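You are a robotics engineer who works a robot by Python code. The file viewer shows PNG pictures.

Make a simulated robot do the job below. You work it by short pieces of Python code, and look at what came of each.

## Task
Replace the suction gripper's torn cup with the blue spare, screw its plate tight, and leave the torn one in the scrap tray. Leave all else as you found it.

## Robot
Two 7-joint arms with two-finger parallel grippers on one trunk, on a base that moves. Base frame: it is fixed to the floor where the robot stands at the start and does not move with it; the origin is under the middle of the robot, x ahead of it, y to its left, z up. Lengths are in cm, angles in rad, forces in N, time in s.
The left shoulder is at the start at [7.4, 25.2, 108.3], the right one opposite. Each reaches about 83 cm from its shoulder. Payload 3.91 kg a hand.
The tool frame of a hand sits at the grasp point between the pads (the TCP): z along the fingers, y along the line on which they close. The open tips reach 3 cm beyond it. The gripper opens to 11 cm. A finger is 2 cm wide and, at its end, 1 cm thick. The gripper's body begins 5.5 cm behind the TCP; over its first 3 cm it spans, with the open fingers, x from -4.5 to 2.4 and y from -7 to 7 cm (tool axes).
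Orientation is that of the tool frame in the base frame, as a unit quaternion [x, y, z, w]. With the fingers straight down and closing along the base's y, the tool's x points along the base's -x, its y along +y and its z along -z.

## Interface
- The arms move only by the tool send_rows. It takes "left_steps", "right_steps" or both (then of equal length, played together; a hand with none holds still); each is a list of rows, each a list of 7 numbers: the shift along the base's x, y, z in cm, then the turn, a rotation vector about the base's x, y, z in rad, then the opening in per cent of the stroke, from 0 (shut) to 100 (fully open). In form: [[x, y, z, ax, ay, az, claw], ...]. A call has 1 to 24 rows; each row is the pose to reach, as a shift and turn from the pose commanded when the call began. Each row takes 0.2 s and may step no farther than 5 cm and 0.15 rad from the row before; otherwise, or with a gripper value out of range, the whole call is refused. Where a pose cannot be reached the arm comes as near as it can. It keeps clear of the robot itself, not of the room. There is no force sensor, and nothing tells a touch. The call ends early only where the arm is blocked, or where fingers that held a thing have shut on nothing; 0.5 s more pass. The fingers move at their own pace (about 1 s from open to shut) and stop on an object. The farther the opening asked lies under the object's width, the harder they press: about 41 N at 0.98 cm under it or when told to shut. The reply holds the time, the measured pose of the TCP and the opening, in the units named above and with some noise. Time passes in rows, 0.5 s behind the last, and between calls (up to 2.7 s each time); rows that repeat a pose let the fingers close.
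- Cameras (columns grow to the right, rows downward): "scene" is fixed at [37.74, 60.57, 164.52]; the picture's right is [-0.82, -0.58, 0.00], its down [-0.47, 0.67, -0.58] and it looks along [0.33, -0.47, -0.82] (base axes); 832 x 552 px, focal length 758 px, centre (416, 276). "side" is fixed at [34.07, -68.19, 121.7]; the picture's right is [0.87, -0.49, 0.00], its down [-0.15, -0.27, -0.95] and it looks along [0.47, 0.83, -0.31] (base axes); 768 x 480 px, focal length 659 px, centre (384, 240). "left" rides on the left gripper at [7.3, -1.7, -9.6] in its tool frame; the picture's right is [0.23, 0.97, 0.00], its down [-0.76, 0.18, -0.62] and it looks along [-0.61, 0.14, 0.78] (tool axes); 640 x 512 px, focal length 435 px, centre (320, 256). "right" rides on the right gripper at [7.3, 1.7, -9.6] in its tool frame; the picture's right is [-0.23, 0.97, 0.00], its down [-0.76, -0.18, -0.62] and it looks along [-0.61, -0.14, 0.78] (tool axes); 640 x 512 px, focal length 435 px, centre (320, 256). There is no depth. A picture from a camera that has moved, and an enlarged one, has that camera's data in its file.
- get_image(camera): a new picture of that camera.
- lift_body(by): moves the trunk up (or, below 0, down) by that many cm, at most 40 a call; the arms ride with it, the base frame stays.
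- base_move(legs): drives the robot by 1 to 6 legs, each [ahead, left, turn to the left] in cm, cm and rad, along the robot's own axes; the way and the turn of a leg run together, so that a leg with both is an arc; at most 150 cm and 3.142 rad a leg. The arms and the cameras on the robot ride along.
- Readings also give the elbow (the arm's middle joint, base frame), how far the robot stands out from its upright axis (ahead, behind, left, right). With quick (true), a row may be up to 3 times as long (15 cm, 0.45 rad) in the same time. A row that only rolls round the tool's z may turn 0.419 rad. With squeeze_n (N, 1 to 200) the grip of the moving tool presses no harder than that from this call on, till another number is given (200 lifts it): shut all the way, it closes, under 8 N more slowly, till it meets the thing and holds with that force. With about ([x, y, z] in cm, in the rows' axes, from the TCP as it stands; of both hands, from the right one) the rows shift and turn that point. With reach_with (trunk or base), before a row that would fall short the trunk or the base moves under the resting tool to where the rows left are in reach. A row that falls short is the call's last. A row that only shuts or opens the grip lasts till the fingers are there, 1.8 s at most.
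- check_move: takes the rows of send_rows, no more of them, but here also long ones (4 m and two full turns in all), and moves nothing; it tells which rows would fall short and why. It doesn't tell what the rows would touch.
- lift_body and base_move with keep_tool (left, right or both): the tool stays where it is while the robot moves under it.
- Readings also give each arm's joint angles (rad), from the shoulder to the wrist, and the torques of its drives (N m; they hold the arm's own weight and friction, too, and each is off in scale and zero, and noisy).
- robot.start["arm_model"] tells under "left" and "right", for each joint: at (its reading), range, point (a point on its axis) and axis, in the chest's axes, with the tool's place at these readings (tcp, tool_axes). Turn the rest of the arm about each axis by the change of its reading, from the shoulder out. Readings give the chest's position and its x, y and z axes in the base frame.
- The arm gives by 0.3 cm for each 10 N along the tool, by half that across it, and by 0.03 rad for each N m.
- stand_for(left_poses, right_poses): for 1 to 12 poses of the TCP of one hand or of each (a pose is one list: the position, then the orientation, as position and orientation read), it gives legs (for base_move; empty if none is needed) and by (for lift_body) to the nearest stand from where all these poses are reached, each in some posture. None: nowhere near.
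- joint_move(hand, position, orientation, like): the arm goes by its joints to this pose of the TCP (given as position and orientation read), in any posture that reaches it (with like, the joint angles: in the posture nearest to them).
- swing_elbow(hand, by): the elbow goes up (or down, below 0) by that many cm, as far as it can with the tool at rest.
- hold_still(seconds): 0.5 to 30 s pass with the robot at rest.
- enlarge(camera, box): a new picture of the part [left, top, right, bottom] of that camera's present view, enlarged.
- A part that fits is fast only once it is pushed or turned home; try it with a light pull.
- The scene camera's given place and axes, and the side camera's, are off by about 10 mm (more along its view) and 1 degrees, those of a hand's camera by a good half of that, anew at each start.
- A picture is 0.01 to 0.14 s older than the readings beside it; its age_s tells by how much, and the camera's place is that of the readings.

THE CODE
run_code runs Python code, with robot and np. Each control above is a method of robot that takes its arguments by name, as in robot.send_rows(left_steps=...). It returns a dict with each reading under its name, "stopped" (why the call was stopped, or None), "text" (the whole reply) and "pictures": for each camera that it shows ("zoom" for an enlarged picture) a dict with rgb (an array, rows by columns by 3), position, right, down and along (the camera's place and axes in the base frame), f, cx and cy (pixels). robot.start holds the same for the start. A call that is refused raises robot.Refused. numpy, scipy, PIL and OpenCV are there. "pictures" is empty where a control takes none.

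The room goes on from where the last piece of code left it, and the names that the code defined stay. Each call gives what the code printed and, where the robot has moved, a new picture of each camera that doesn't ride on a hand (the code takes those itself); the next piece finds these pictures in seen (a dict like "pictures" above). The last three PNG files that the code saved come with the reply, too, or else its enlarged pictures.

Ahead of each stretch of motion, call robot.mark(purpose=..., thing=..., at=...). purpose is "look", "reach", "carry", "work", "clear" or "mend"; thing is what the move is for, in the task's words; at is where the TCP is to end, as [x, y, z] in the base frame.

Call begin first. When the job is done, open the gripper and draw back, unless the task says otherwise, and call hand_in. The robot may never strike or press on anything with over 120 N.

Request:
begin()

```text
The code runs in /workdir/runs/start0.
time_s: 0.0
left_position: [35.69, 35.51, 106.58]
left_orientation: [-0.001, 1.0, -0.001, 0.0]
left_gripper_width: 11.03
left_joint angles: [0.38, 1.967, 0.564, 2.192, 2.112, -1.635, 0.785]
left_joint torques: [9.27, 10.72, 7.33, -3.92, 0.03, -0.01, -0.04]
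left_elbow: [12.02, 55.25, 121.96]
right_position: [43.05, -3.92, 113.04]
right_orientation: [0.0, 1.0, 0.0, -0.001]
right_gripper_width: 11.0
right_joint angles: [2.375, 0.26, -1.159, 1.653, -1.248, 2.011, -1.621]
right_joint torques: [15.47, -0.81, 5.18, -1.44, -0.06, 0.1, 0.2]
right_elbow: [39.02, -30.88, 118.26]
trunk travel left (down, up): [-34.7, 16.8]
robot x, y, heading: [-0.24, 0.15, -0.002]
stands out: [48.2, 30.7, 63.2, 38.1]
chest position: [5.63, -0.03, 109.3]
chest axes: [[0.8576, 0.0, -0.5142], [0.0, 1.0, 0.0], [0.5142, 0.0, 0.8576]]
at 0 s; pictures: scene, side
```

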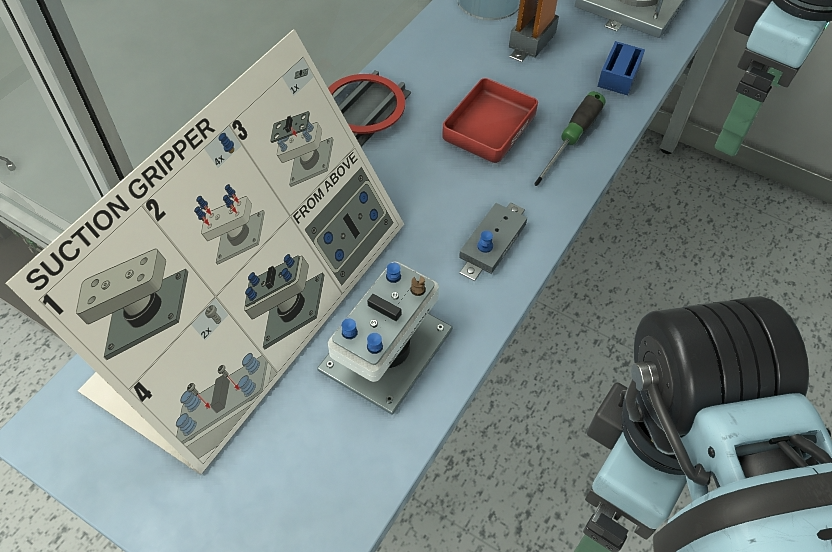

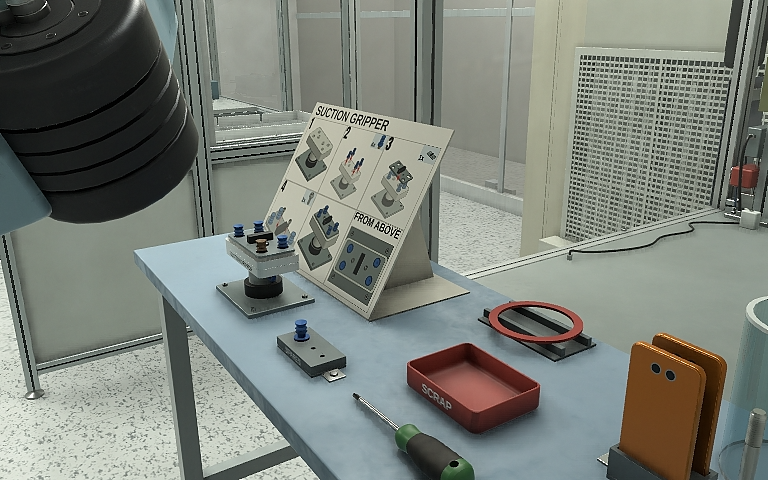

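```python
from PIL import Image
print(robot.start.keys())
print(robot.start['arm_model'])
def sv(p,name):
    Image.fromarray(p['rgb']).save(name)
r=robot.enlarge(camera='scene',box=[0,20,420,480]); sv(r['pictures']['zoom'],'a.png')
print(r['pictures']['zoom']['rgb'].shape)
r=robot.enlarge(camera='scene',box=[310,250,460,420]); sv(r['pictures']['zoom'],'b.png')
r=robot.enlarge(camera='side',box=[205,205,355,325]); sv(r['pictures']['zoom'],'c.png')
print(r['text'])
```

```text
dict_keys(['stopped', 'text', 'time_s', 'left_position', 'left_orientation', 'left_gripper_width', 'left_joint angles', 'left_joint torques', 'left_elbow', 'right_position', 'right_orientation', 'right_gripper_width', 'right_joint angles', 'right_joint torques', 'right_elbow', 'trunk travel left (down, up)', 'robot x, y, heading', 'stands out', 'chest position', 'chest axes', 'pictures', 'arm_model'])
{'left': {'at': [0.38083, 1.96681, 0.56357, 2.19161, 2.11255, -1.63572, 0.78505], 'range': [[-1.15192, 2.96706], [-0.40143, 2.56563], [-2.56563, 2.56563], [0.03491, 2.51327], [-2.86234, 2.86234], [-2.00713, 2.00713], [-3.00197, 3.00197]], 'point': [[2.0, 18.2, 0.0], [2.0, 25.2, 0.0], [0.57, 34.41, 3.58], [-0.97, 55.29, 14.23], [5.36, 50.25, 20.58], [17.32, 35.54, 29.34], [20.16, 35.54, 24.63]], 'axis': [[0.0, -1.0, 0.0], [0.9283, 0.0, 0.3718], [0.1434, -0.9226, -0.3582], [0.7859, 0.3261, -0.5254], [-0.5727, 0.7043, -0.4195], [-0.605, -0.7084, -0.3634], [-0.5148, -0.0001, 0.8573]], 'slides': [False, False, False, False, False, False, False], 'tcp': [27.1, 35.54, 13.05], 'tool_axes': [[-0.8573, -0.0016, -0.5148], [-0.0014, 1.0, -0.0007], [0.5148, 0.0001, -0.8573]]}, 'right': {'at': [2.37469, 0.25988, -1.15907, 1.65352, -1.24739, 2.00992, -1.62124], 'range': [[-1.15192, 2.96706], [-0.40143, 2.56563], [-2.56563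, 2.56563], [0.03491, 2.51327], [-2.86234, 2.86234], [-2.00713, 2.00713], [-3.00197, 3.00197]], 'point': [[2.0, -18.2, 0.0], [2.0, -25.2, 0.0], [8.7, -27.77, 6.95], [23.94, -31.09, 24.5], [24.15, -22.76, 30.51], [20.39, -3.88, 38.62], [23.23, -3.88, 33.9]], 'axis': [[0.0, -1.0, 0.0], [0.7201, 0.0, -0.6939], [0.6706, -0.257, 0.6959], [-0.7313, -0.3867, 0.5618], [-0.1798, 0.9039, 0.3882], [-0.8562, 0.0505, -0.5141], [0.5148, 0.0002, -0.8573]], 'slides': [False, False, False, False, False, False, False], 'tcp': [30.17, -3.87, 22.33], 'tool_axes': [[-0.8573, 0.0, -0.5148], [-0.0001, 1.0, 0.0002], [0.5148, 0.0002, -0.8573]]}}
(552, 832, 3)
4.00 times; it has an f, cx and cy of its own
at 0 s; pictures: a.png, b.png, c.png
```

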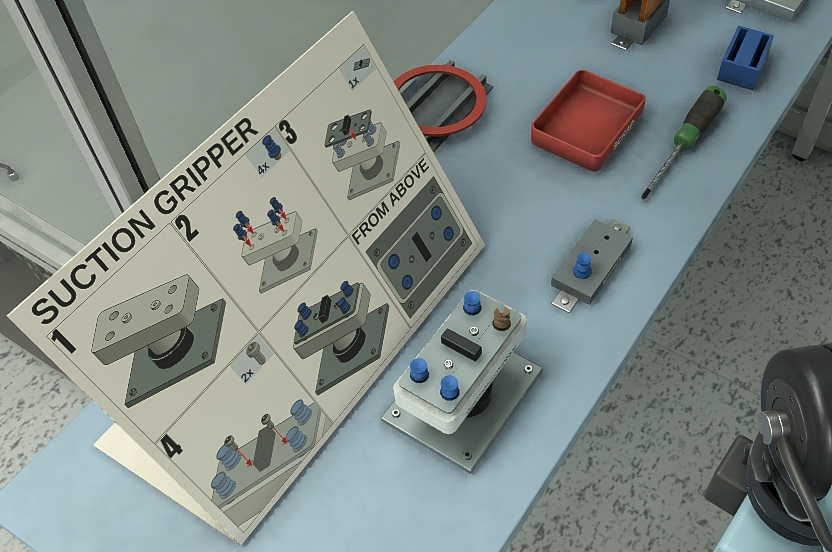

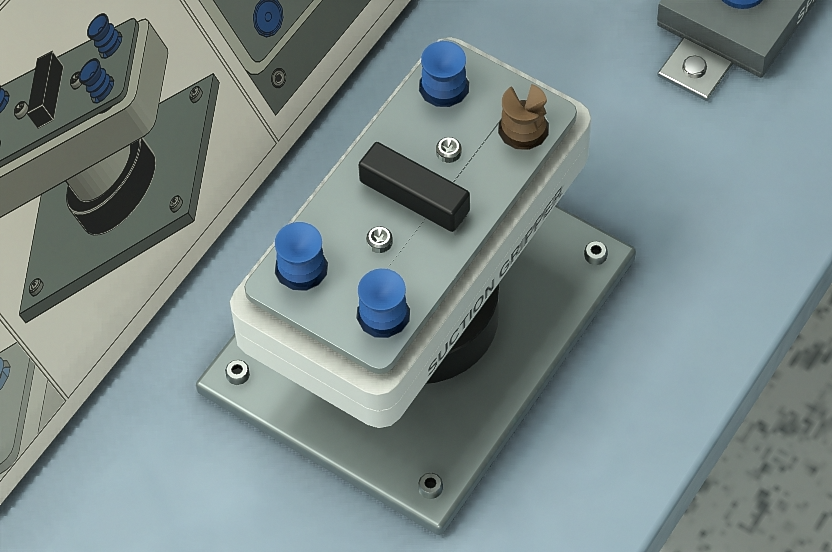

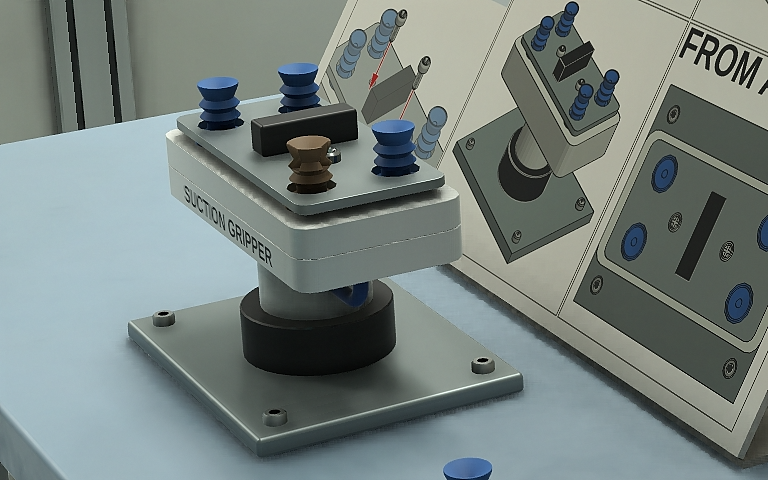

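```python
def zoom(cam,box,name):
    r=robot.enlarge(camera=cam,box=box); p=r['pictures']['zoom']; sv(p,name); return p
z1=zoom('scene',[150,110,290,280],'a.png')
z2=zoom('scene',[230,50,370,200],'b.png')
z3=zoom('scene',[150,300,290,460],'c.png')
```

```text
at 0 s; pictures: a.png, b.png, c.png
```

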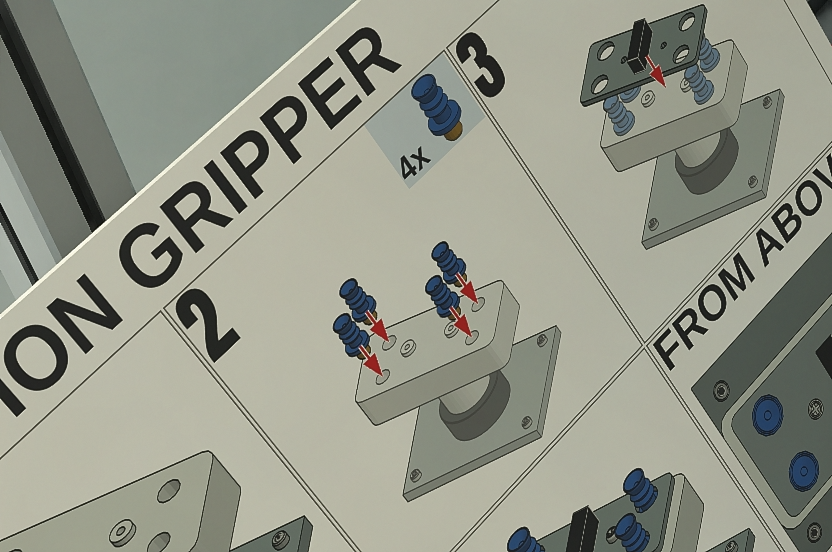

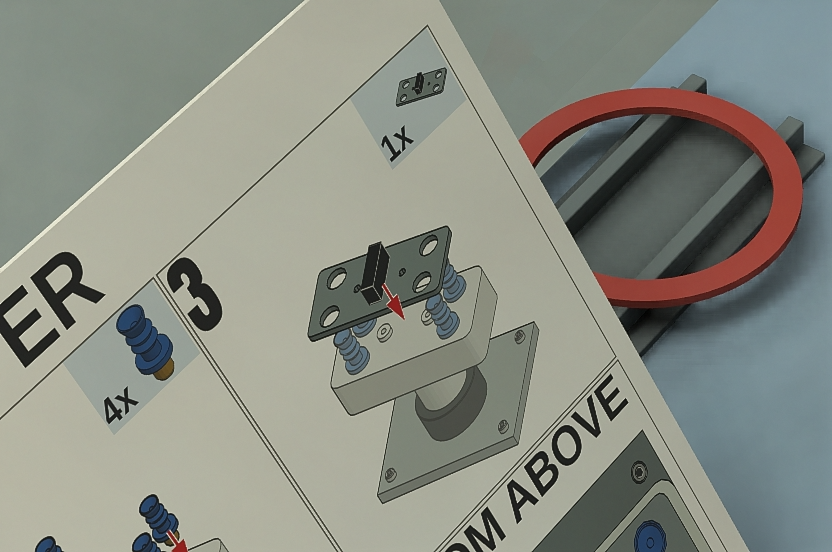

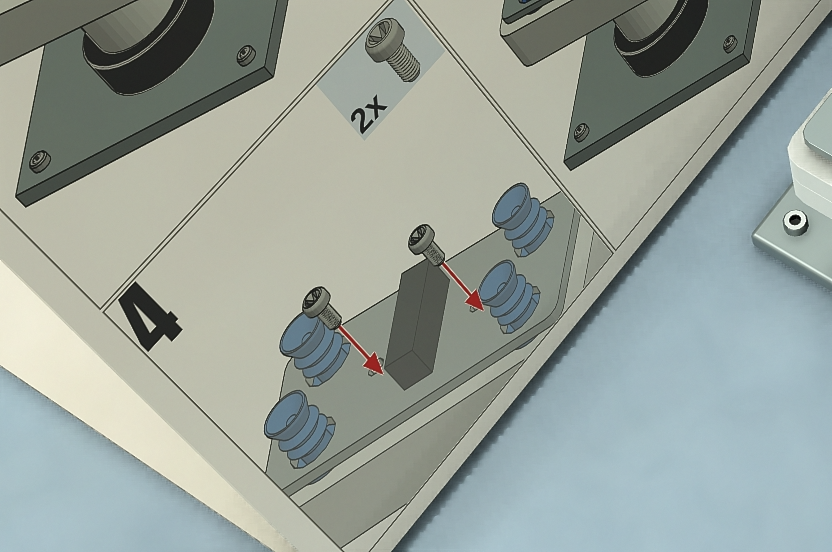

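```python
z4=zoom('scene',[430,190,560,285],'a.png')
z5=zoom('side',[260,305,380,390],'b.png')
z6=zoom('scene',[500,80,640,195],'c.png')
```

```text
at 0 s; pictures: a.png, b.png, c.png
```

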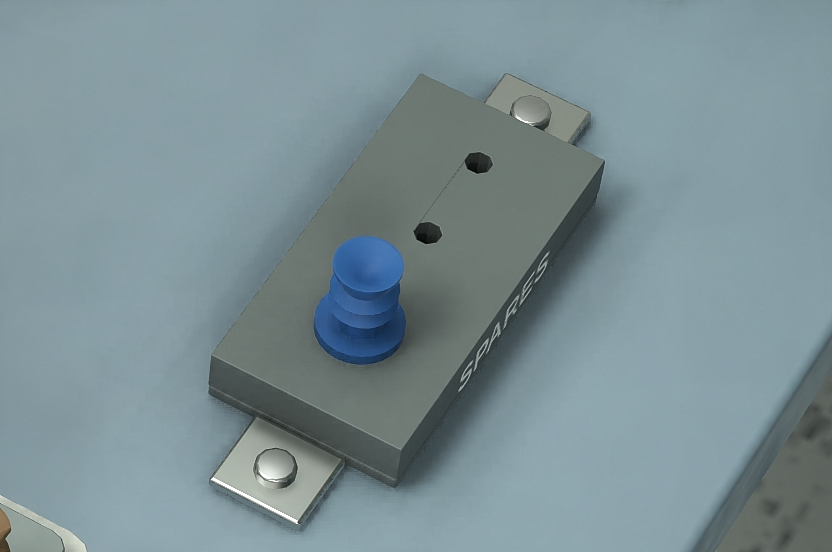

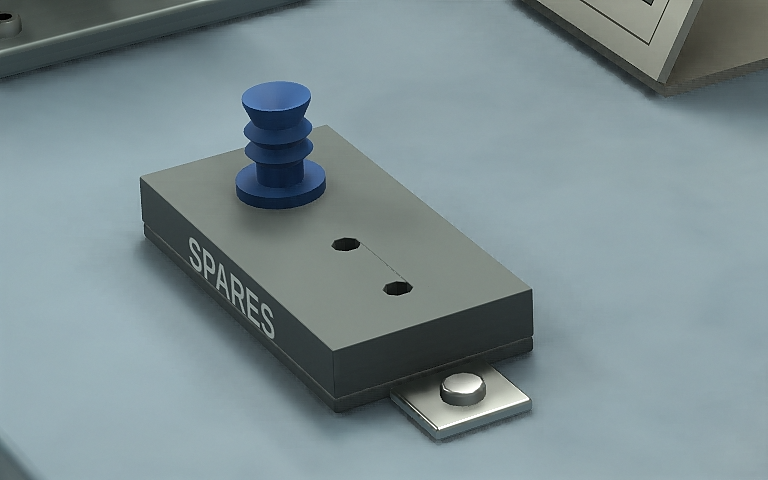

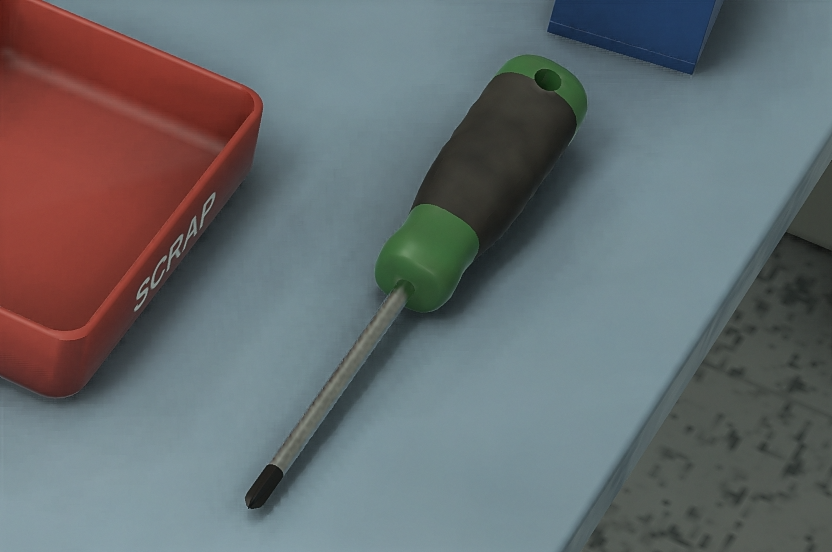

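```python
pl=robot.get_image(camera='left')['pictures']['left']; sv(pl,'a.png')
pr=robot.get_image(camera='right')['pictures']['right']; sv(pr,'b.png')
z7=zoom('side',[340,380,500,480],'c.png')
for k in ['scene','side']:
    print({a:b for a,b in robot.start['pictures'][k].items() if a!='rgb'})
print({a:b for a,b in pr.items() if a!='rgb'})
print({a:b for a,b in z7.items() if a!='rgb'})
```

```text
{'position': array([ 37.74,  60.57, 164.52]), 'right': array([-0.8178, -0.5755,  0.    ]), 'down': array([-0.4698,  0.6676, -0.5776]), 'along': array([ 0.3324, -0.4723, -0.8164]), 'f': 758.3, 'cx': 416.0, 'cy': 276.0, 'age_s': 0.124}
{'position': array([ 34.07, -68.19, 121.7 ]), 'right': array([ 0.8706, -0.492 ,  0.    ]), 'down': array([-0.154 , -0.2725, -0.9497]), 'along': array([ 0.4672,  0.8269, -0.313 ]), 'f': 659.4, 'cx': 384.0, 'cy': 240.0, 'age_s': 0.126}
{'position': array([ 35.72,  -2.11, 122.55]), 'right': array([2.266e-01, 9.739e-01, 5.000e-04]), 'down': array([ 0.7614, -0.1775,  0.6235]), 'along': array([ 0.6074, -0.141 , -0.7818]), 'f': 435.2, 'cx': 320.0, 'cy': 256.0, 'age_s': 0.111}
{'position': array([ 34.07, -68.19, 121.7 ]), 'right': array([ 0.8706, -0.492 ,  0.    ]), 'down': array([-0.154 , -0.2725, -0.9497]), 'along': array([ 0.4672,  0.8269, -0.313 ]), 'f': 3165.1, 'cx': 211.2, 'cy': -672.0, 'age_s': 0.126}
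at 0 s; pictures: a.png, b.png, c.png
```

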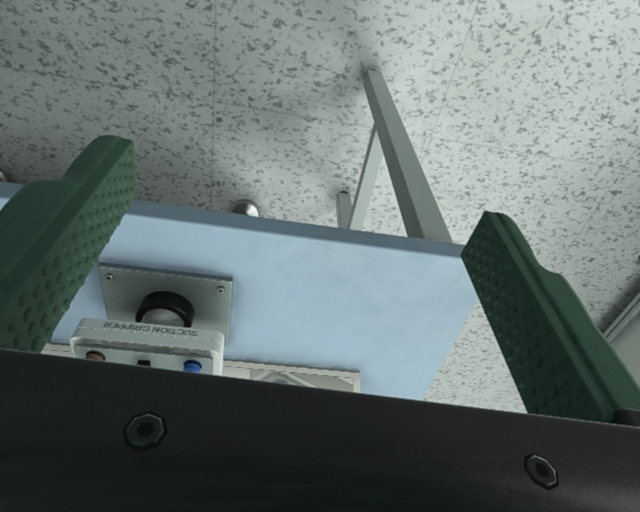

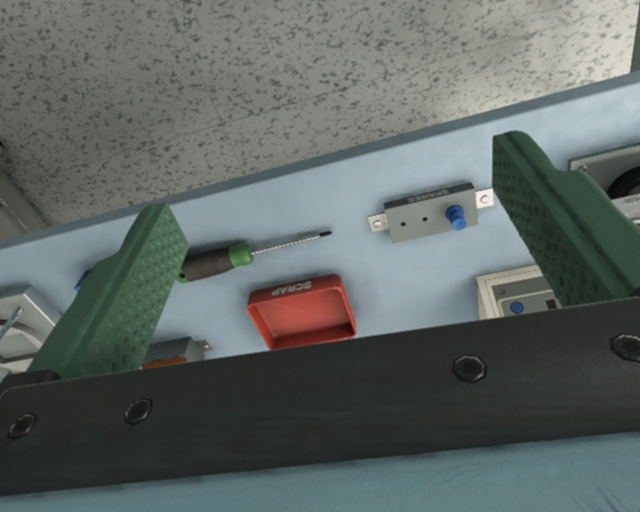

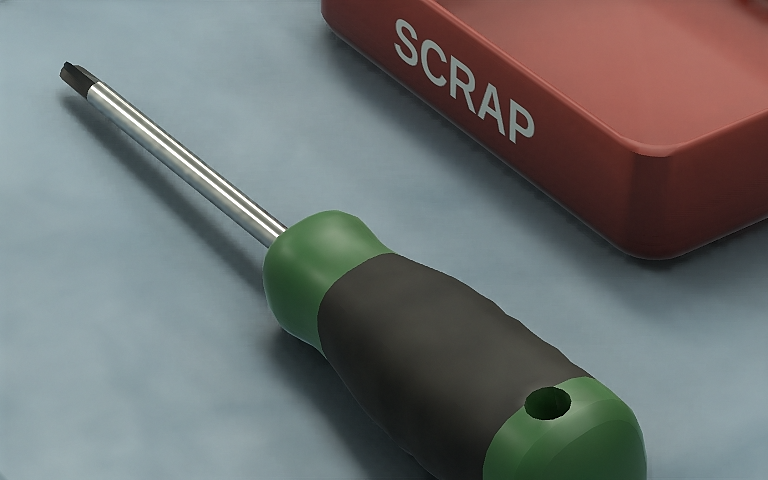

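```python
import cv2
from scipy.spatial.transform import Rotation as Rot
from scipy.optimize import least_squares
P={}
state=dict(robot.start)
def shot(cam,key,box=None,name=None):
    if box is None:
        r=robot.get_image(camera=cam); p=r['pictures'][cam]
    else:
        r=robot.enlarge(camera=cam,box=[float(b) for b in box]); p=r['pictures']['zoom']
    p=dict(p); p['cam']=cam; p['r']={k:v for k,v in r.items() if k not in('pictures',)}
    P[key]=p
    if name: sv(p,name)
    return p
def zc(cam,key,u,v,k=6,name=None):
    W,H={'scene':(832,552),'side':(768,480),'left':(640,512),'right':(640,512)}[cam]
    w=W/k/2;h=H/k/2
    u=min(max(u,w),W-w); v=min(max(v,h),H-h)
    return shot(cam,key,[u-w,v-h,u+w,v+h],name)
p=zc('scene','s_g',385,315,6,'a.png')
print(p['r'].keys(), p['f'])
p=zc('side','d_g',263,250,6,'b.png')
p=zc('left','l0_g',160,320,3.5,'c.png')
```

```text
dict_keys(['stopped', 'text', '6.00 times; it has an f, cx and cy of its own']) 4549.8
at 0 s; pictures: a.png, b.png, c.png
```

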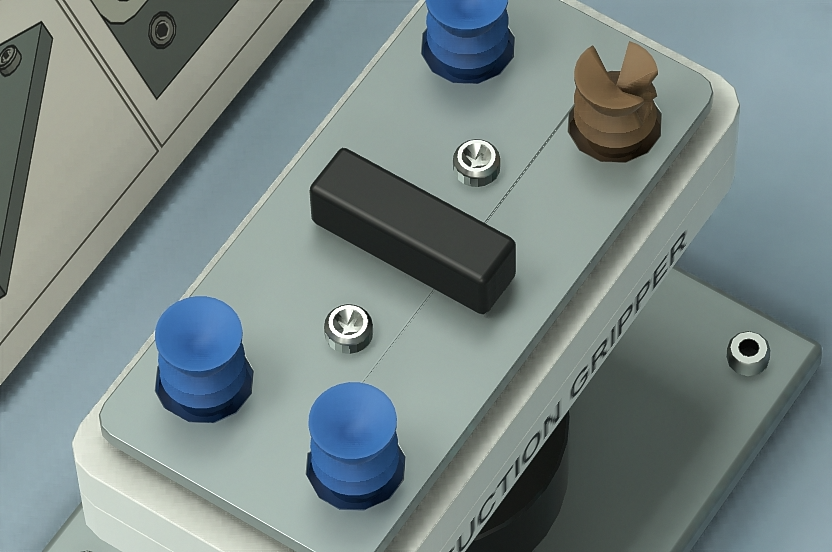

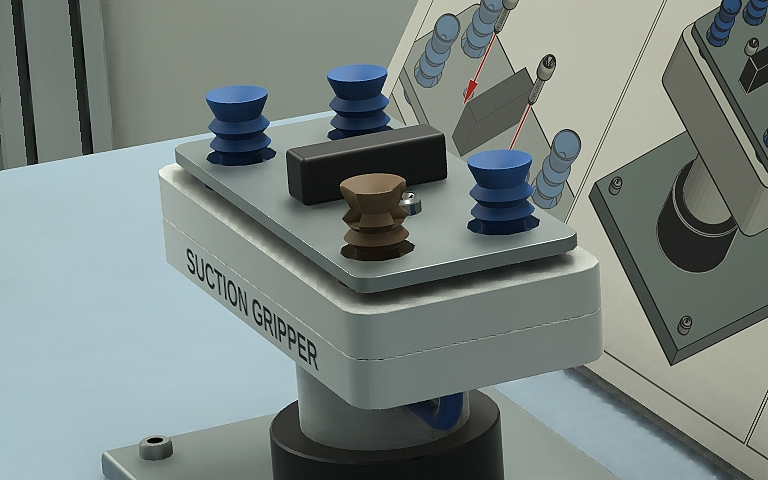

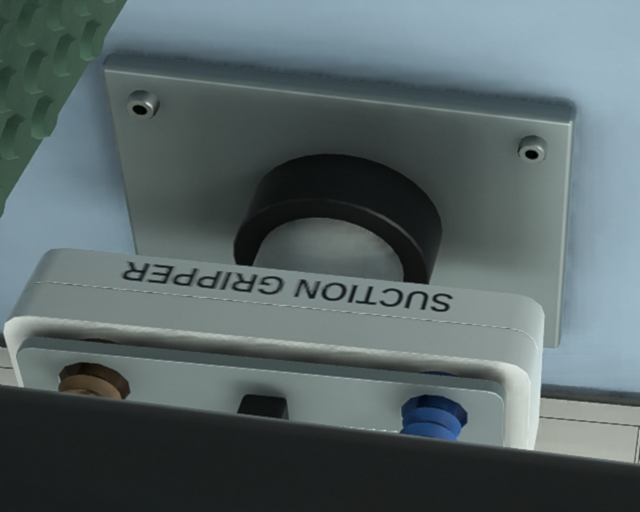

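```python
p=zc('scene','s_g2',385,335,3.2,'a.png')
p=zc('side','d_g2',270,268,4,'b.png')
p=zc('right','r0_sp',430,210,4,'c.png')
```

```text
at 0 s; pictures: a.png, b.png, c.png
```

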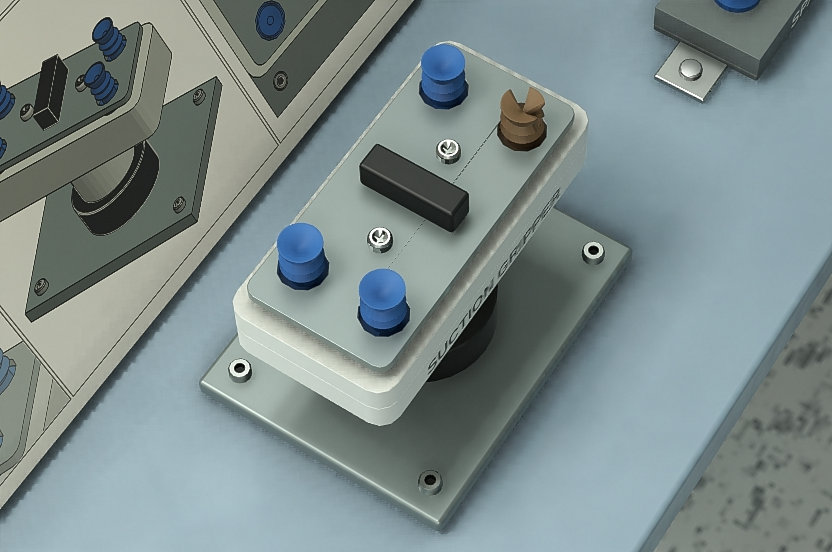

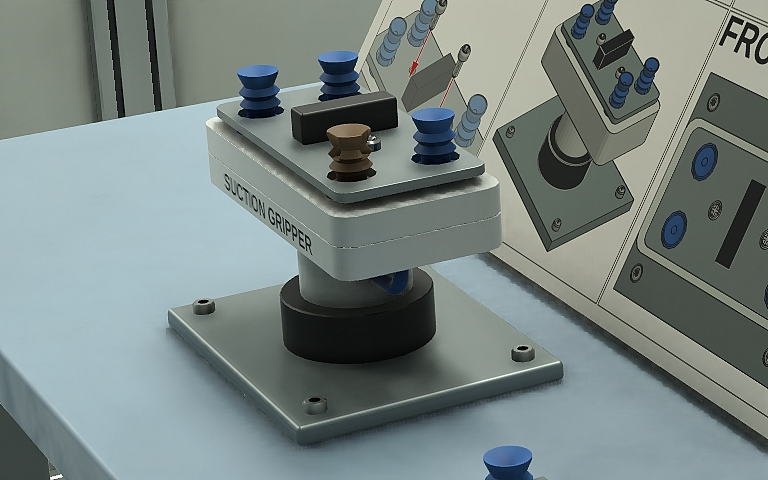

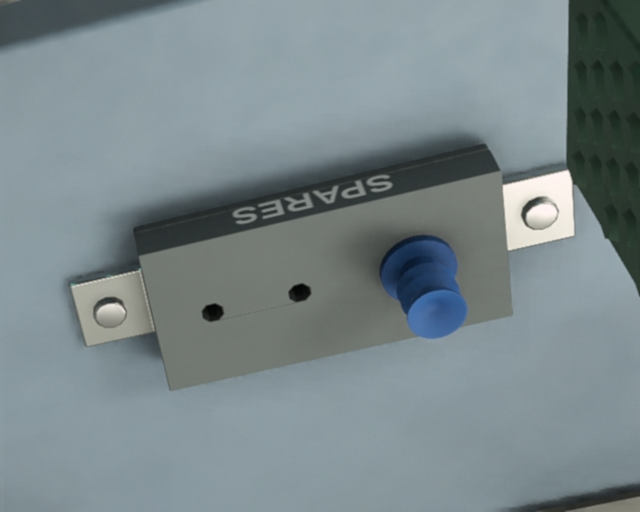

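```python
p=zc('right','r0_sd',260,280,3.2,'a.png')
p=zc('scene','s_sd',530,130,4,'b.png')
p=zc('side','d_sd',450,405,3.2,'c.png')
for k,z,c in [('s_sp',z4,'scene'),('d_sp',z5,'side'),('s_sd6',z6,'scene'),('d_sd6',z7,'side')]:
    P[k]=dict(z);P[k]['cam']=c
P['l0']=dict(pl);P['l0']['cam']='left';P['r0']=dict(pr);P['r0']['cam']='right'
```

```text
at 0 s; pictures: a.png, b.png, c.png
```

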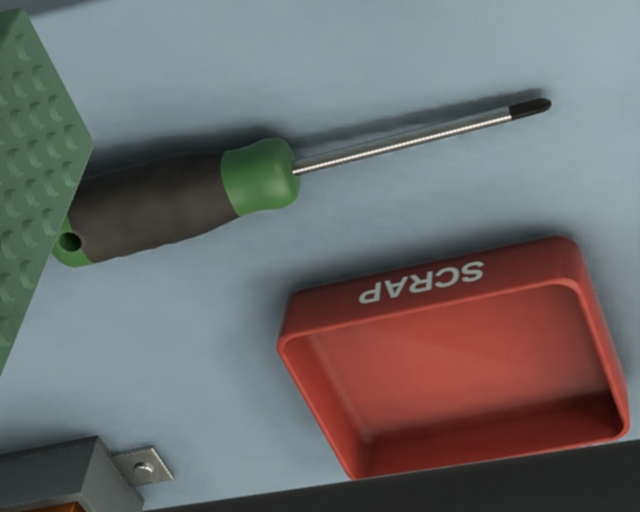

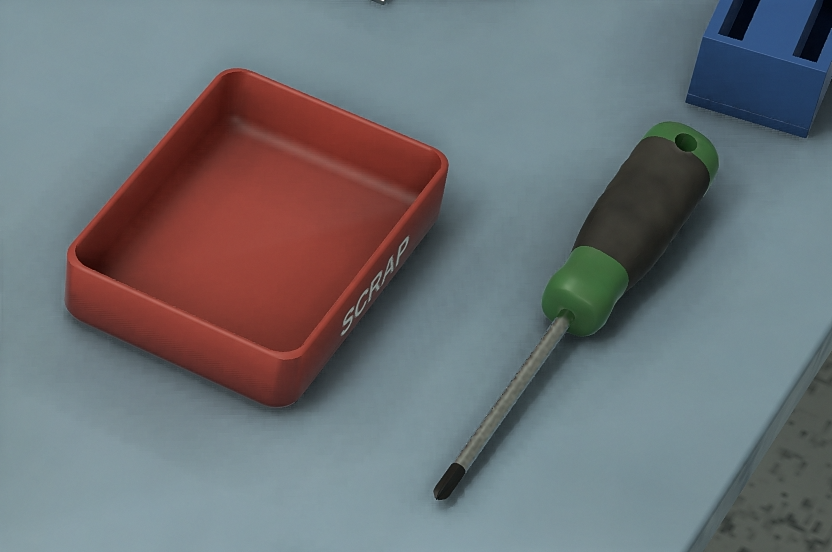

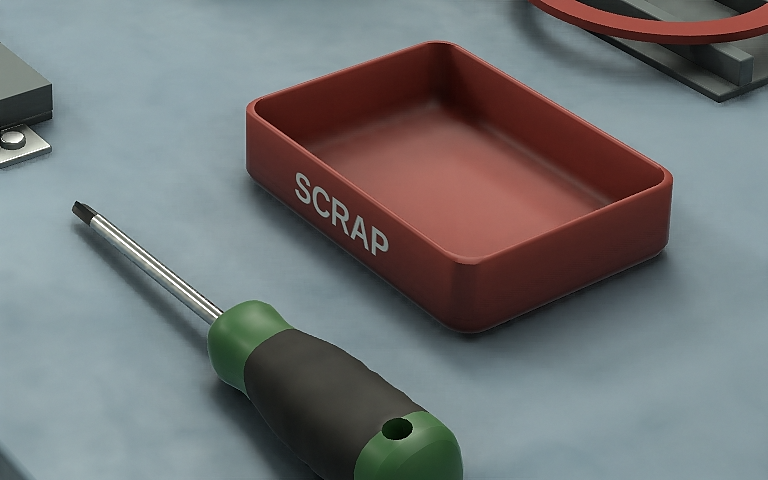

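```python
OBS=[]
def add(key,**kw):
    for n,uv in kw.items(): OBS.append((key,n,np.array(uv,float)))
add('s_g2',Bnr=(593.5,249.5),Bnl=(430,479.5),Bfl=(239.5,367.5),Cfl=(300.5,242.5),Cnl=(382.5,289),Cfr=(443,61.5),Sl=(379.5,236.5),Sr=(448,148.5),Tl=(690.5,67.5))
add('s_g',Bnr=(749,347),Cfl=(199,333),Cnl=(353,420.5),Sl=(347.5,321.5),Sr=(477,156))
add('d_g2',Bnl=(203.5,302),Bnr=(315,401),Bfr=(523,349),Cnl=(258,71),Cfl=(338.5,56.5),Cfr=(433,114.5),SP=(508,455.5))
add('d_g',Bnl=(155,441),Cnl=(237,94),Cfl=(357.5,73),Cfr=(499.5,160),Sr=(408,196))
add('l0_g',Bnr=(140,108),Bnl=(532,154))
add('s_sp',SP=(368,264),H1=(427.5,233),H2=(478.5,162.5),Tl=(275,465),Tr=(531,109),Kfl=(210.5,355),Knl=(400.5,450),Knr=(605,160),Kfr=(421,73))
add('d_sp',SP=(276,96),H1=(346,244),H2=(398,288),Tr=(463,384),Knl=(140,177),Kfl=(328,125),Knr=(332,351),Kfr=(533,289))
add('r0_sp',SP=(437,313.5),H1=(300,293),H2=(213,312.5),Tl=(541,214.5),Tr=(109,314),Knl=(501,170),Kfl=(512.5,315.5),Knr=(139,255),Kfr=(169.5,390))
add('r0_sd',Dtip=(552,102.5),Dblk=(510,113),Dhole=(70,241.5))
add('s_sd6',Dtip=(249,507),Dblk=(276,469),Dhole=(547.5,79.5))
add('d_sd6',Dtip=(62,67),Dblk=(94,90),Dhole=(547.5,403))
def camR(p): return np.array([p['right'],p['down'],p['along']]).T
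def orth(M):
    u,s,vt=np.linalg.svd(M); return u@vt
CORR={c:np.zeros(6) for c in ['scene','side','left','right']}
def campose(p,corr=None):
    c=(corr or CORR)[p['cam']]
    R=orth(camR(p)); return R@Rot.from_rotvec(c[:3]).as_matrix(), np.array(p['position'])+R@c[3:]
def proj(p,X,corr=None):
    if isinstance(p,str): p=P[p]
    R,t=campose(p,corr); q=(np.asarray(X,float)-t)@R
    return np.stack([p['cx']+p['f']*q[...,0]/q[...,2],p['cy']+p['f']*q[...,1]/q[...,2]],-1)
def ray(p,uv,corr=None):
    if isinstance(p,str): p=P[p]
    R,t=campose(p,corr); d=R@np.array([(uv[0]-p['cx'])/p['f'],(uv[1]-p['cy'])/p['f'],1]); return t,d/np.linalg.norm(d)
def tri(lst):
    A=np.zeros((3,3));b=np.zeros(3)
    for k,uv in lst:
        t,d=ray(k,uv); M=np.eye(3)-np.outer(d,d); A+=M;b+=M@t
    return np.linalg.solve(A,b)
def onz(k,uv,z):
    t,d=ray(k,uv); return t+d*(z-t[2])/d[2]
PT={}
def BA(extra=None,verbose=True):
    names=sorted({n for k,n,uv in OBS if len({(P[k2]['cam'],tuple(np.round(P[k2]['position'],0))) for k2,n2,_ in OBS if n2==n})>1})
    cams=list(CORR)
    x0=np.concatenate([CORR[c] for c in cams]+[PT.get(n,None) if n in PT else tri([(k,uv) for k,n2,uv in OBS if n2==n]) for n in names])
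    ob=[(k,n,uv) for k,n,uv in OBS if n in names]
    def un(x): return {c:x[6*i:6*i+6] for i,c in enumerate(cams)},{n:x[24+3*i:27+3*i] for i,n in enumerate(names)}
    def f(x):
        co,pt=un(x); r=[]
        for k,n,uv in ob:
            p=P[k]; s=1.5
            if p['cam'] in('left','right'):
                dist=np.linalg.norm(pt[n]-p['position']); s=np.sqrt(1.2**2+(p['f']*0.0006)**2+(p['f']*0.02/dist)**2)
            r+=list((proj(p,pt[n],co)-uv)/s)
        for c in cams:
            s=(0.012,0.8) if c in('scene','side') else (0.007,0.4)
            r+=list(co[c][:3]/s[0])+list(co[c][3:]/s[1])
        if extra: r+=list(extra(co,pt))
        return np.array(r)
    s=least_squares(f,x0,loss='soft_l1',f_scale=2)
    co,pt=un(s.x); CORR.update(co); PT.update(pt)
    cov=np.linalg.inv(s.jac.T@s.jac); sd=np.sqrt(np.diag(cov))
    if verbose:
        for i,c in enumerate(cams): print(c,np.round(co[c],4),np.round(sd[6*i:6*i+6],3))
        for i,n in enumerate(names): print(n,np.round(pt[n],2),np.round(sd[24+3*i:27+3*i],2))
        r=s.fun
        print('big',[(k,n,np.round(r[2*i:2*i+2],1)) for i,(k,n,uv) in enumerate(ob) if np.abs(r[2*i:2*i+2]).max()>2])
def level(co,pt):
    r=[]
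    for g in [['Bnr','Bnl','Bfl','Bfr'],['Cnl','Cfl','Cfr'],['H1','H2','Knl','Knr','Kfl','Kfr'],['Tl','Tr'],['Sl','Sr']]:
        g=[n for n in g if n in pt]
        z=np.array([pt[n][2] for n in g]); r+=list((z-z.mean())/0.02)
    return r
np.set_printoptions(suppress=True,linewidth=150,precision=3)
BA(level)
```

```text
scene [-0.019 -0.003 -0.004  0.076  0.717  0.607] [0.005 0.006 0.005 0.6   0.525 0.592]
side [-0.002  0.011  0.006  0.548 -0.149  0.47 ] [0.004 0.005 0.005 0.591 0.475 0.655]
left [-0.     0.006  0.005  0.213 -0.018  0.258] [0.006 0.007 0.005 0.355 0.327 0.35 ]
right [-0.004 -0.004 -0.003 -0.38   0.151 -0.48 ] [0.006 0.005 0.004 0.355 0.326 0.36 ]
Bnl [62.36 31.21 81.25] [0.44 0.38 0.49]
Bnr [62.99 19.57 81.25] [0.43 0.35 0.49]
Cfl [68.39 30.13 91.04] [0.46 0.38 0.44]
Cfr [68.84 21.13 91.04] [0.45 0.36 0.44]
Cnl [64.97 29.94 91.04] [0.44 0.38 0.44]
Dblk [65.36 -9.68 80.78] [0.43 0.39 0.49]
Dhole [ 65.9  -27.09  83.07] [0.45 0.46 0.48]
Dtip [65.34 -8.08 80.57] [0.43 0.38 0.49]
H1 [65.22  2.72 81.63] [0.43 0.36 0.48]
H2 [65.35  0.22 81.63] [0.43 0.36 0.48]
Kfl [67.4   8.62 81.63] [0.44 0.35 0.48]
Kfr [67.92 -1.34 81.63] [0.44 0.37 0.48]
Knl [62.41  8.34 81.63] [0.41 0.35 0.48]
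Knr [62.93 -1.59 81.63] [0.41 0.36 0.48]
SP [65.    5.98 84.08] [0.42 0.35 0.47]
Sr [67.09 23.33 89.71] [0.44 0.36 0.44]
Tl [64.84  9.7  80.59] [0.43 0.35 0.49]
Tr [65.51 -2.69 80.6 ] [0.43 0.37 0.49]
big []
at 0 s; pictures: none, as the robot has not moved
```

```python
for c in ['scene','side']:
    P[c+'0']=dict(robot.start['pictures'][c]);P[c+'0']['cam']=c
print('board top R',tri([('scene0',(294,29)),('side0',(454,130))]))
print('board top L',tri([('scene0',(6,283)),('side0',(317,102))]))
print('board bot R',tri([('scene0',(404,226)),('side0',(371,319))]), 'bot L',onz('scene0',(203,473),80))
print('edge',onz('scene0',(372,550),80),onz('scene0',(720,5),80),'corner',onz('side0',(134,251),80),onz('scene0',(0,450),80))
for uv in [(236,70),(446,155),(288,358),(70,255)]: print('tray',onz('s_sd',uv,83))
print(tri([('s_sd',(288,357)),('d_sd',(250,103))]),tri([('s_sd',(445,157)),('d_sd',(466,261))]))
print('bluebox',onz('s_sd',(687,102),80),onz('s_sd',(807,136),80))
def model(hand):
    m=robot.start['arm_model'][hand]
    return {k:np.array(v,float) for k,v in m.items()}
MD={h:model(h) for h in ['left','right']}
def fk(hand,q,chest=None):
    m=MD[hand]; R=np.eye(3); t=np.zeros(3); pts=[]
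    for i in range(7):
        a=m['axis'][i]/np.linalg.norm(m['axis'][i]); p=m['point'][i]
        pts.append(R@p+t)
        Ri=Rot.from_rotvec(a*(q[i]-m['at'][i])).as_matrix()
        t=t+R@(p-Ri@p); R=R@Ri
    tcp=R@m['tcp']+t; Rt=R@orth(m['tool_axes'].T)
    if chest is not None:
        cp,cR=chest; return cR@tcp+cp,cR@Rt,np.array(pts)@cR.T+cp
    return tcp,Rt,np.array(pts)
def chest_of(s): return np.array(s['chest position']),orth(np.array(s['chest axes']).T)
for h in MD: print(fk(h,state[h+'_joint angles'],chest_of(state)))
shot('scene','tmp',[560,280,832,552],'a.png');shot('scene','tmp',[660,0,832,170],'b.png')
zc('right','r0_h',210,262,6,'c.png');
```

```text
board top R [ 91.428   9.299 106.863]
board top L [ 89.155  51.34  106.934]
board bot R [76.778  8.632 80.463] bot L [74.471 50.368 80.   ]
edge [53.737 46.007 80.   ] [ 60.29  -63.716  80.   ] corner [53.222 59.376 80.   ] [95.469 61.966 80.   ]
tray [ 82.118 -20.604  83.   ]
tray [ 73.024 -21.229  83.   ]
tray [72.34  -8.756 83.   ]
tray [81.708 -8.489 83.   ]
[72.392 -8.785 83.047] [ 73.004 -21.129  82.979]
bluebox [ 68.008 -32.544  80.   ] [ 63.192 -33.555  80.   ]
(array([ 35.593,  35.497, 106.54 ]), array([[-1.   , -0.001,  0.001],
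       [-0.001,  1.   ,  0.   ],
       [-0.001,  0.   , -1.   ]]), array([[  7.345,  18.17 , 108.272],
       [  7.345,  25.17 , 108.272],
       [  7.963,  34.379, 112.078],
       [ 12.127,  55.257, 122.006],
       [ 20.82 ,  50.212, 124.19 ],
       [ 35.575,  35.493, 125.54 ],
       [ 35.591,  35.494, 120.04 ]]))
(array([ 43.009,  -3.926, 112.955]), array([[-1.   ,  0.001,  0.001],
       [ 0.001,  1.   , -0.001],
       [-0.001, -0.001, -1.   ]]), array([[  7.345, -18.23 , 108.272],
       [  7.345, -25.23 , 108.272],
       [ 16.664, -27.801, 110.79 ],
       [ 38.757, -31.124, 118.012],
       [ 42.032, -22.797, 123.061],
       [ 42.986,  -3.92 , 131.955],
       [ 42.998,  -3.925, 126.447]]))
at 0 s; pictures: a.png, b.png, c.png
```

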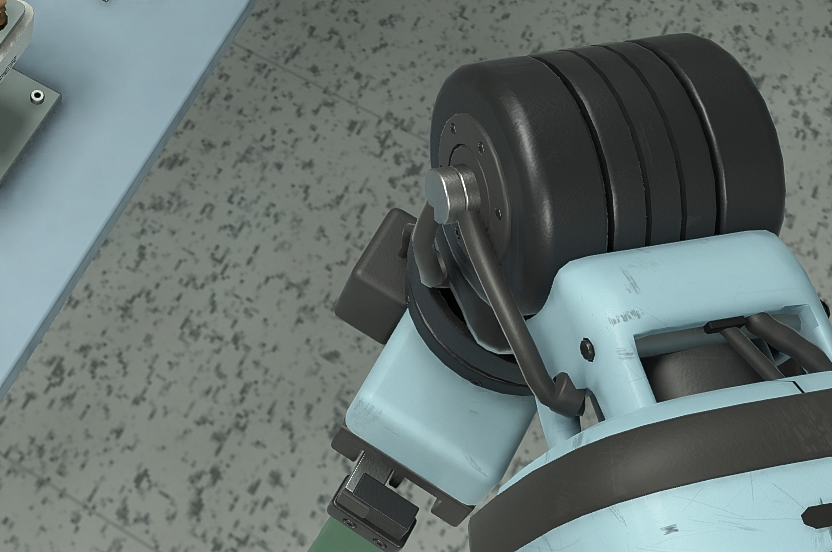

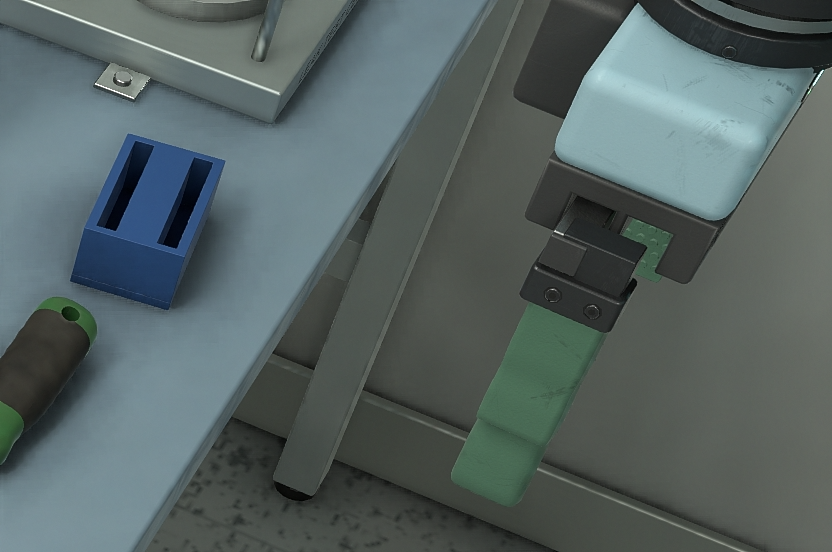

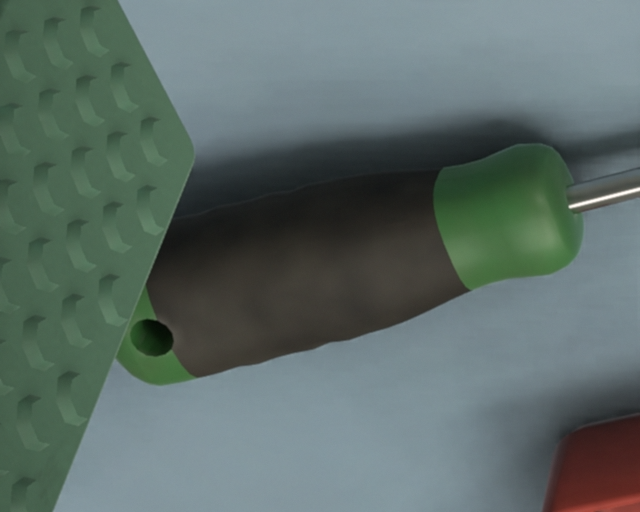

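```python
def unit(v): v=np.array(v,float); return v/np.linalg.norm(v)
def axd(k,uv,A,u):
    t,d=ray(k,uv); n=unit(np.cross(u,d)); dist=(t-A)@n
    s=np.linalg.lstsq(np.array([u,-d]).T,t-A,rcond=None)[0][0]
    return round(s,2),round(dist,2)
Dbase=tri([('r0_h',(568,198)),('s_sd6',(402,292))]);print(Dbase)
A=PT['Dtip'];u=unit(Dbase-A);print(u)
for k,l in {'r0_h':[(530,144),(440,169),(380,174),(300,189),(240,201),(180,216),(545,274),(472,290),(400,323),(330,343),(260,361),(195,377),(160,385)],
 's_sd6':[(377,262),(412,209),(432,165),(460,123),(495,75),(440,306),(480,251),(520,215),(550,168),(580,125),(560,62)],
 'd_sd6':[(345,212),(395,254),(450,277),(520,320),(590,377),(275,320),(322,353),(365,420),(430,475),(277,237)]}.items():
    print(k,[axd(k,uv,A,u) for uv in l])
p=zc('right','r0_f1',165,230,6,'a.png');p=zc('right','r0_f2',510,160,6,'b.png');p=zc('scene','s_f',740,125,6,'c.png')
```

```text
[ 65.946 -18.445  80.775]
[ 0.058 -0.998  0.019]
r0_h [(np.float64(10.91), np.float64(-1.21)), (np.float64(12.93), np.float64(-1.17)), (np.float64(14.23), np.float64(-1.37)), (np.float64(16.02), np.float64(-1.48)), (np.float64(17.37), np.float64(-1.54)), (np.float64(18.76), np.float64(-1.55)), (np.float64(11.29), np.float64(1.47)), (np.float64(12.91), np.float64(1.43)), (np.float64(14.61), np.float64(1.75)), (np.float64(16.22), np.float64(1.81)), (np.float64(17.84), np.float64(1.83)), (np.float64(19.35), np.float64(1.84)), (np.float64(20.17), np.float64(1.83))]
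s_sd6 [(np.float64(10.76), np.float64(1.13)), (np.float64(13.39), np.float64(1.2)), (np.float64(15.39), np.float64(1.49)), (np.float64(17.56), np.float64(1.54)), (np.float64(20.15), np.float64(1.51)), (np.float64(10.71), np.float64(-1.27)), (np.float64(13.52), np.float64(-1.33)), (np.float64(15.71), np.float64(-1.73)), (np.float64(18.11), np.float64(-1.67)), (np.float64(20.4), np.float64(-1.68)), (np.float64(22.27), np.float64(0.02))]
d_sd6 [(np.float64(10.17), np.float64(1.47)), (np.float64(12.03), np.float64(1.43)), (np.float64(13.62), np.float64(1.77)), (np.float64(15.78), np.float64(1.96)), (np.float64(18.01), np.float64(1.92)), (np.float64(10.45), np.float64(-1.24)), (np.float64(12.06), np.float64(-1.12)), (np.float64(14.09), np.float64(-1.57)), (np.float64(16.26), np.float64(-1.54)), (np.float64(8.99), np.float64(0.13))]
at 0 s; pictures: a.png, b.png, c.png
```

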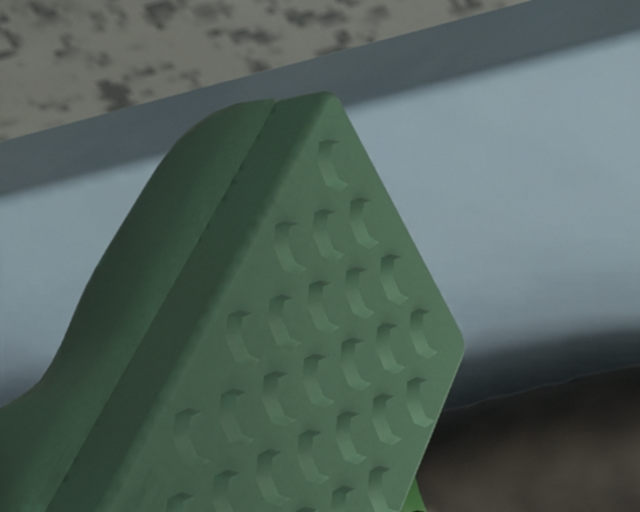

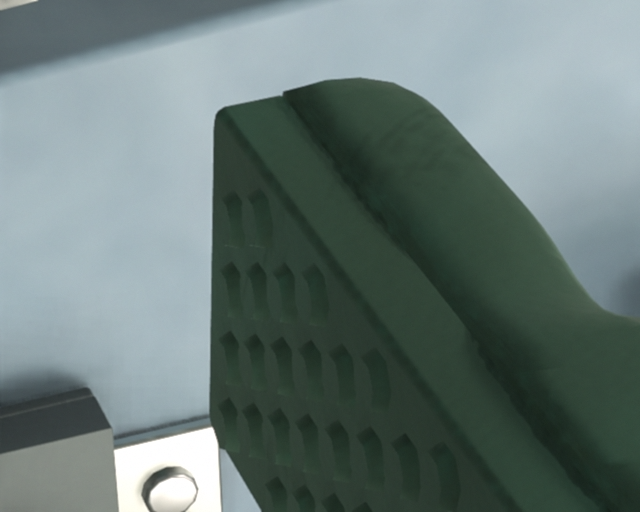

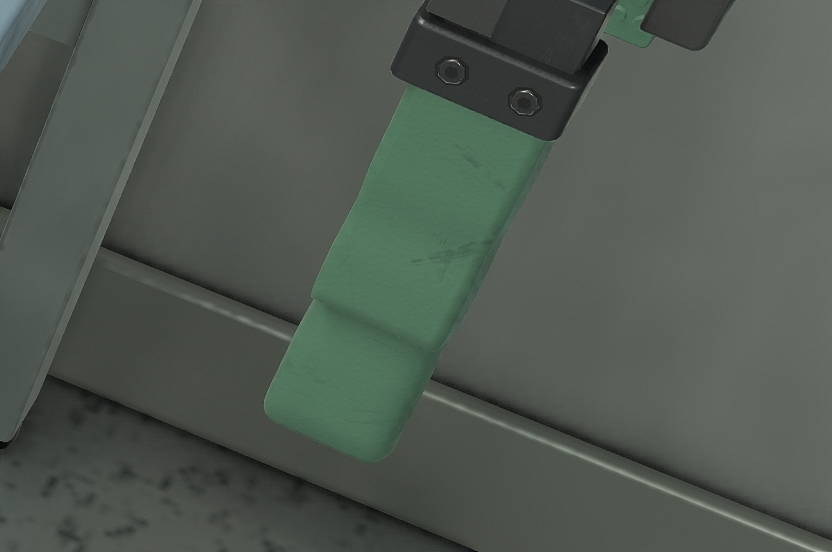

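```python
def pose(s,h): return np.array(s[h+'_position'],float),Rot.from_quat(s[h+'_orientation']).as_matrix()
print(state['right_position'],state['right_orientation'],state['right_joint angles'],P['r0']['position'].tolist(),P['r0']['right'].tolist())
for h,k in [('right','r0'),('left','l0')]:
    t,R=pose(state,h); print(R.T@(P[k]['position']-t)); print(R.T@camR(P[k]))
for i in range(3):
    r=robot.get_image(camera='right'); print(r['pictures']['right']['position'],r['pictures']['right']['along'].tolist(),r.keys())
t,R=pose(state,'right')
for k,uv,y in [('r0_f1',(335,90),-5.5),('r0_f1',(466,347),-5.5),('r0_f2',(215,106),5.5),('r0_f2',(210,422),5.5)]:
  for co in [None,{c:np.zeros(6) for c in CORR}]:
    o,d=ray(k,uv,co); o=R.T@(o-t); d=R.T@d; print(o+d*(y-o[1])/d[1],end=' ')
  print()
p=zc('left','l0_f1',120,170,6,'a.png');p=zc('left','l0_f2',485,240,6,'b.png')
```

```text
[43.05, -3.92, 113.04] [0.0, 1.0, 0.0, -0.001] [2.375, 0.26, -1.159, 1.653, -1.248, 2.011, -1.621] [35.72, -2.11, 122.55] [0.2266, 0.9739, 0.0005]
[ 7.349  1.81  -9.495]
[[-0.227 -0.76  -0.609]
 [ 0.974 -0.177 -0.141]
 [-0.001 -0.625  0.781]]
[ 7.403 -1.694 -9.517]
[[ 0.226 -0.762 -0.607]
 [ 0.974  0.175  0.143]
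 [-0.003 -0.624  0.782]]
[ 35.72  -2.11 122.55] [0.6074, -0.141, -0.7818] dict_keys(['stopped', 'text', 'taken', 'pictures'])
[ 35.72  -2.11 122.55] [0.6074, -0.141, -0.7818] dict_keys(['stopped', 'text', 'taken', 'pictures'])
[ 35.72  -2.11 122.55] [0.6074, -0.141, -0.7818] dict_keys(['stopped', 'text', 'taken', 'pictures'])
[ 1.048 -5.5    2.845] [ 0.43  -5.5    4.129] 
[-0.818 -5.5    2.791] [-1.547 -5.5    4.077] 
[0.792 5.5   3.327] [1.24  5.5   2.462] 
[-1.18   5.5    3.324] [-0.533  5.5    2.462]
at 0 s; pictures: a.png, b.png
```

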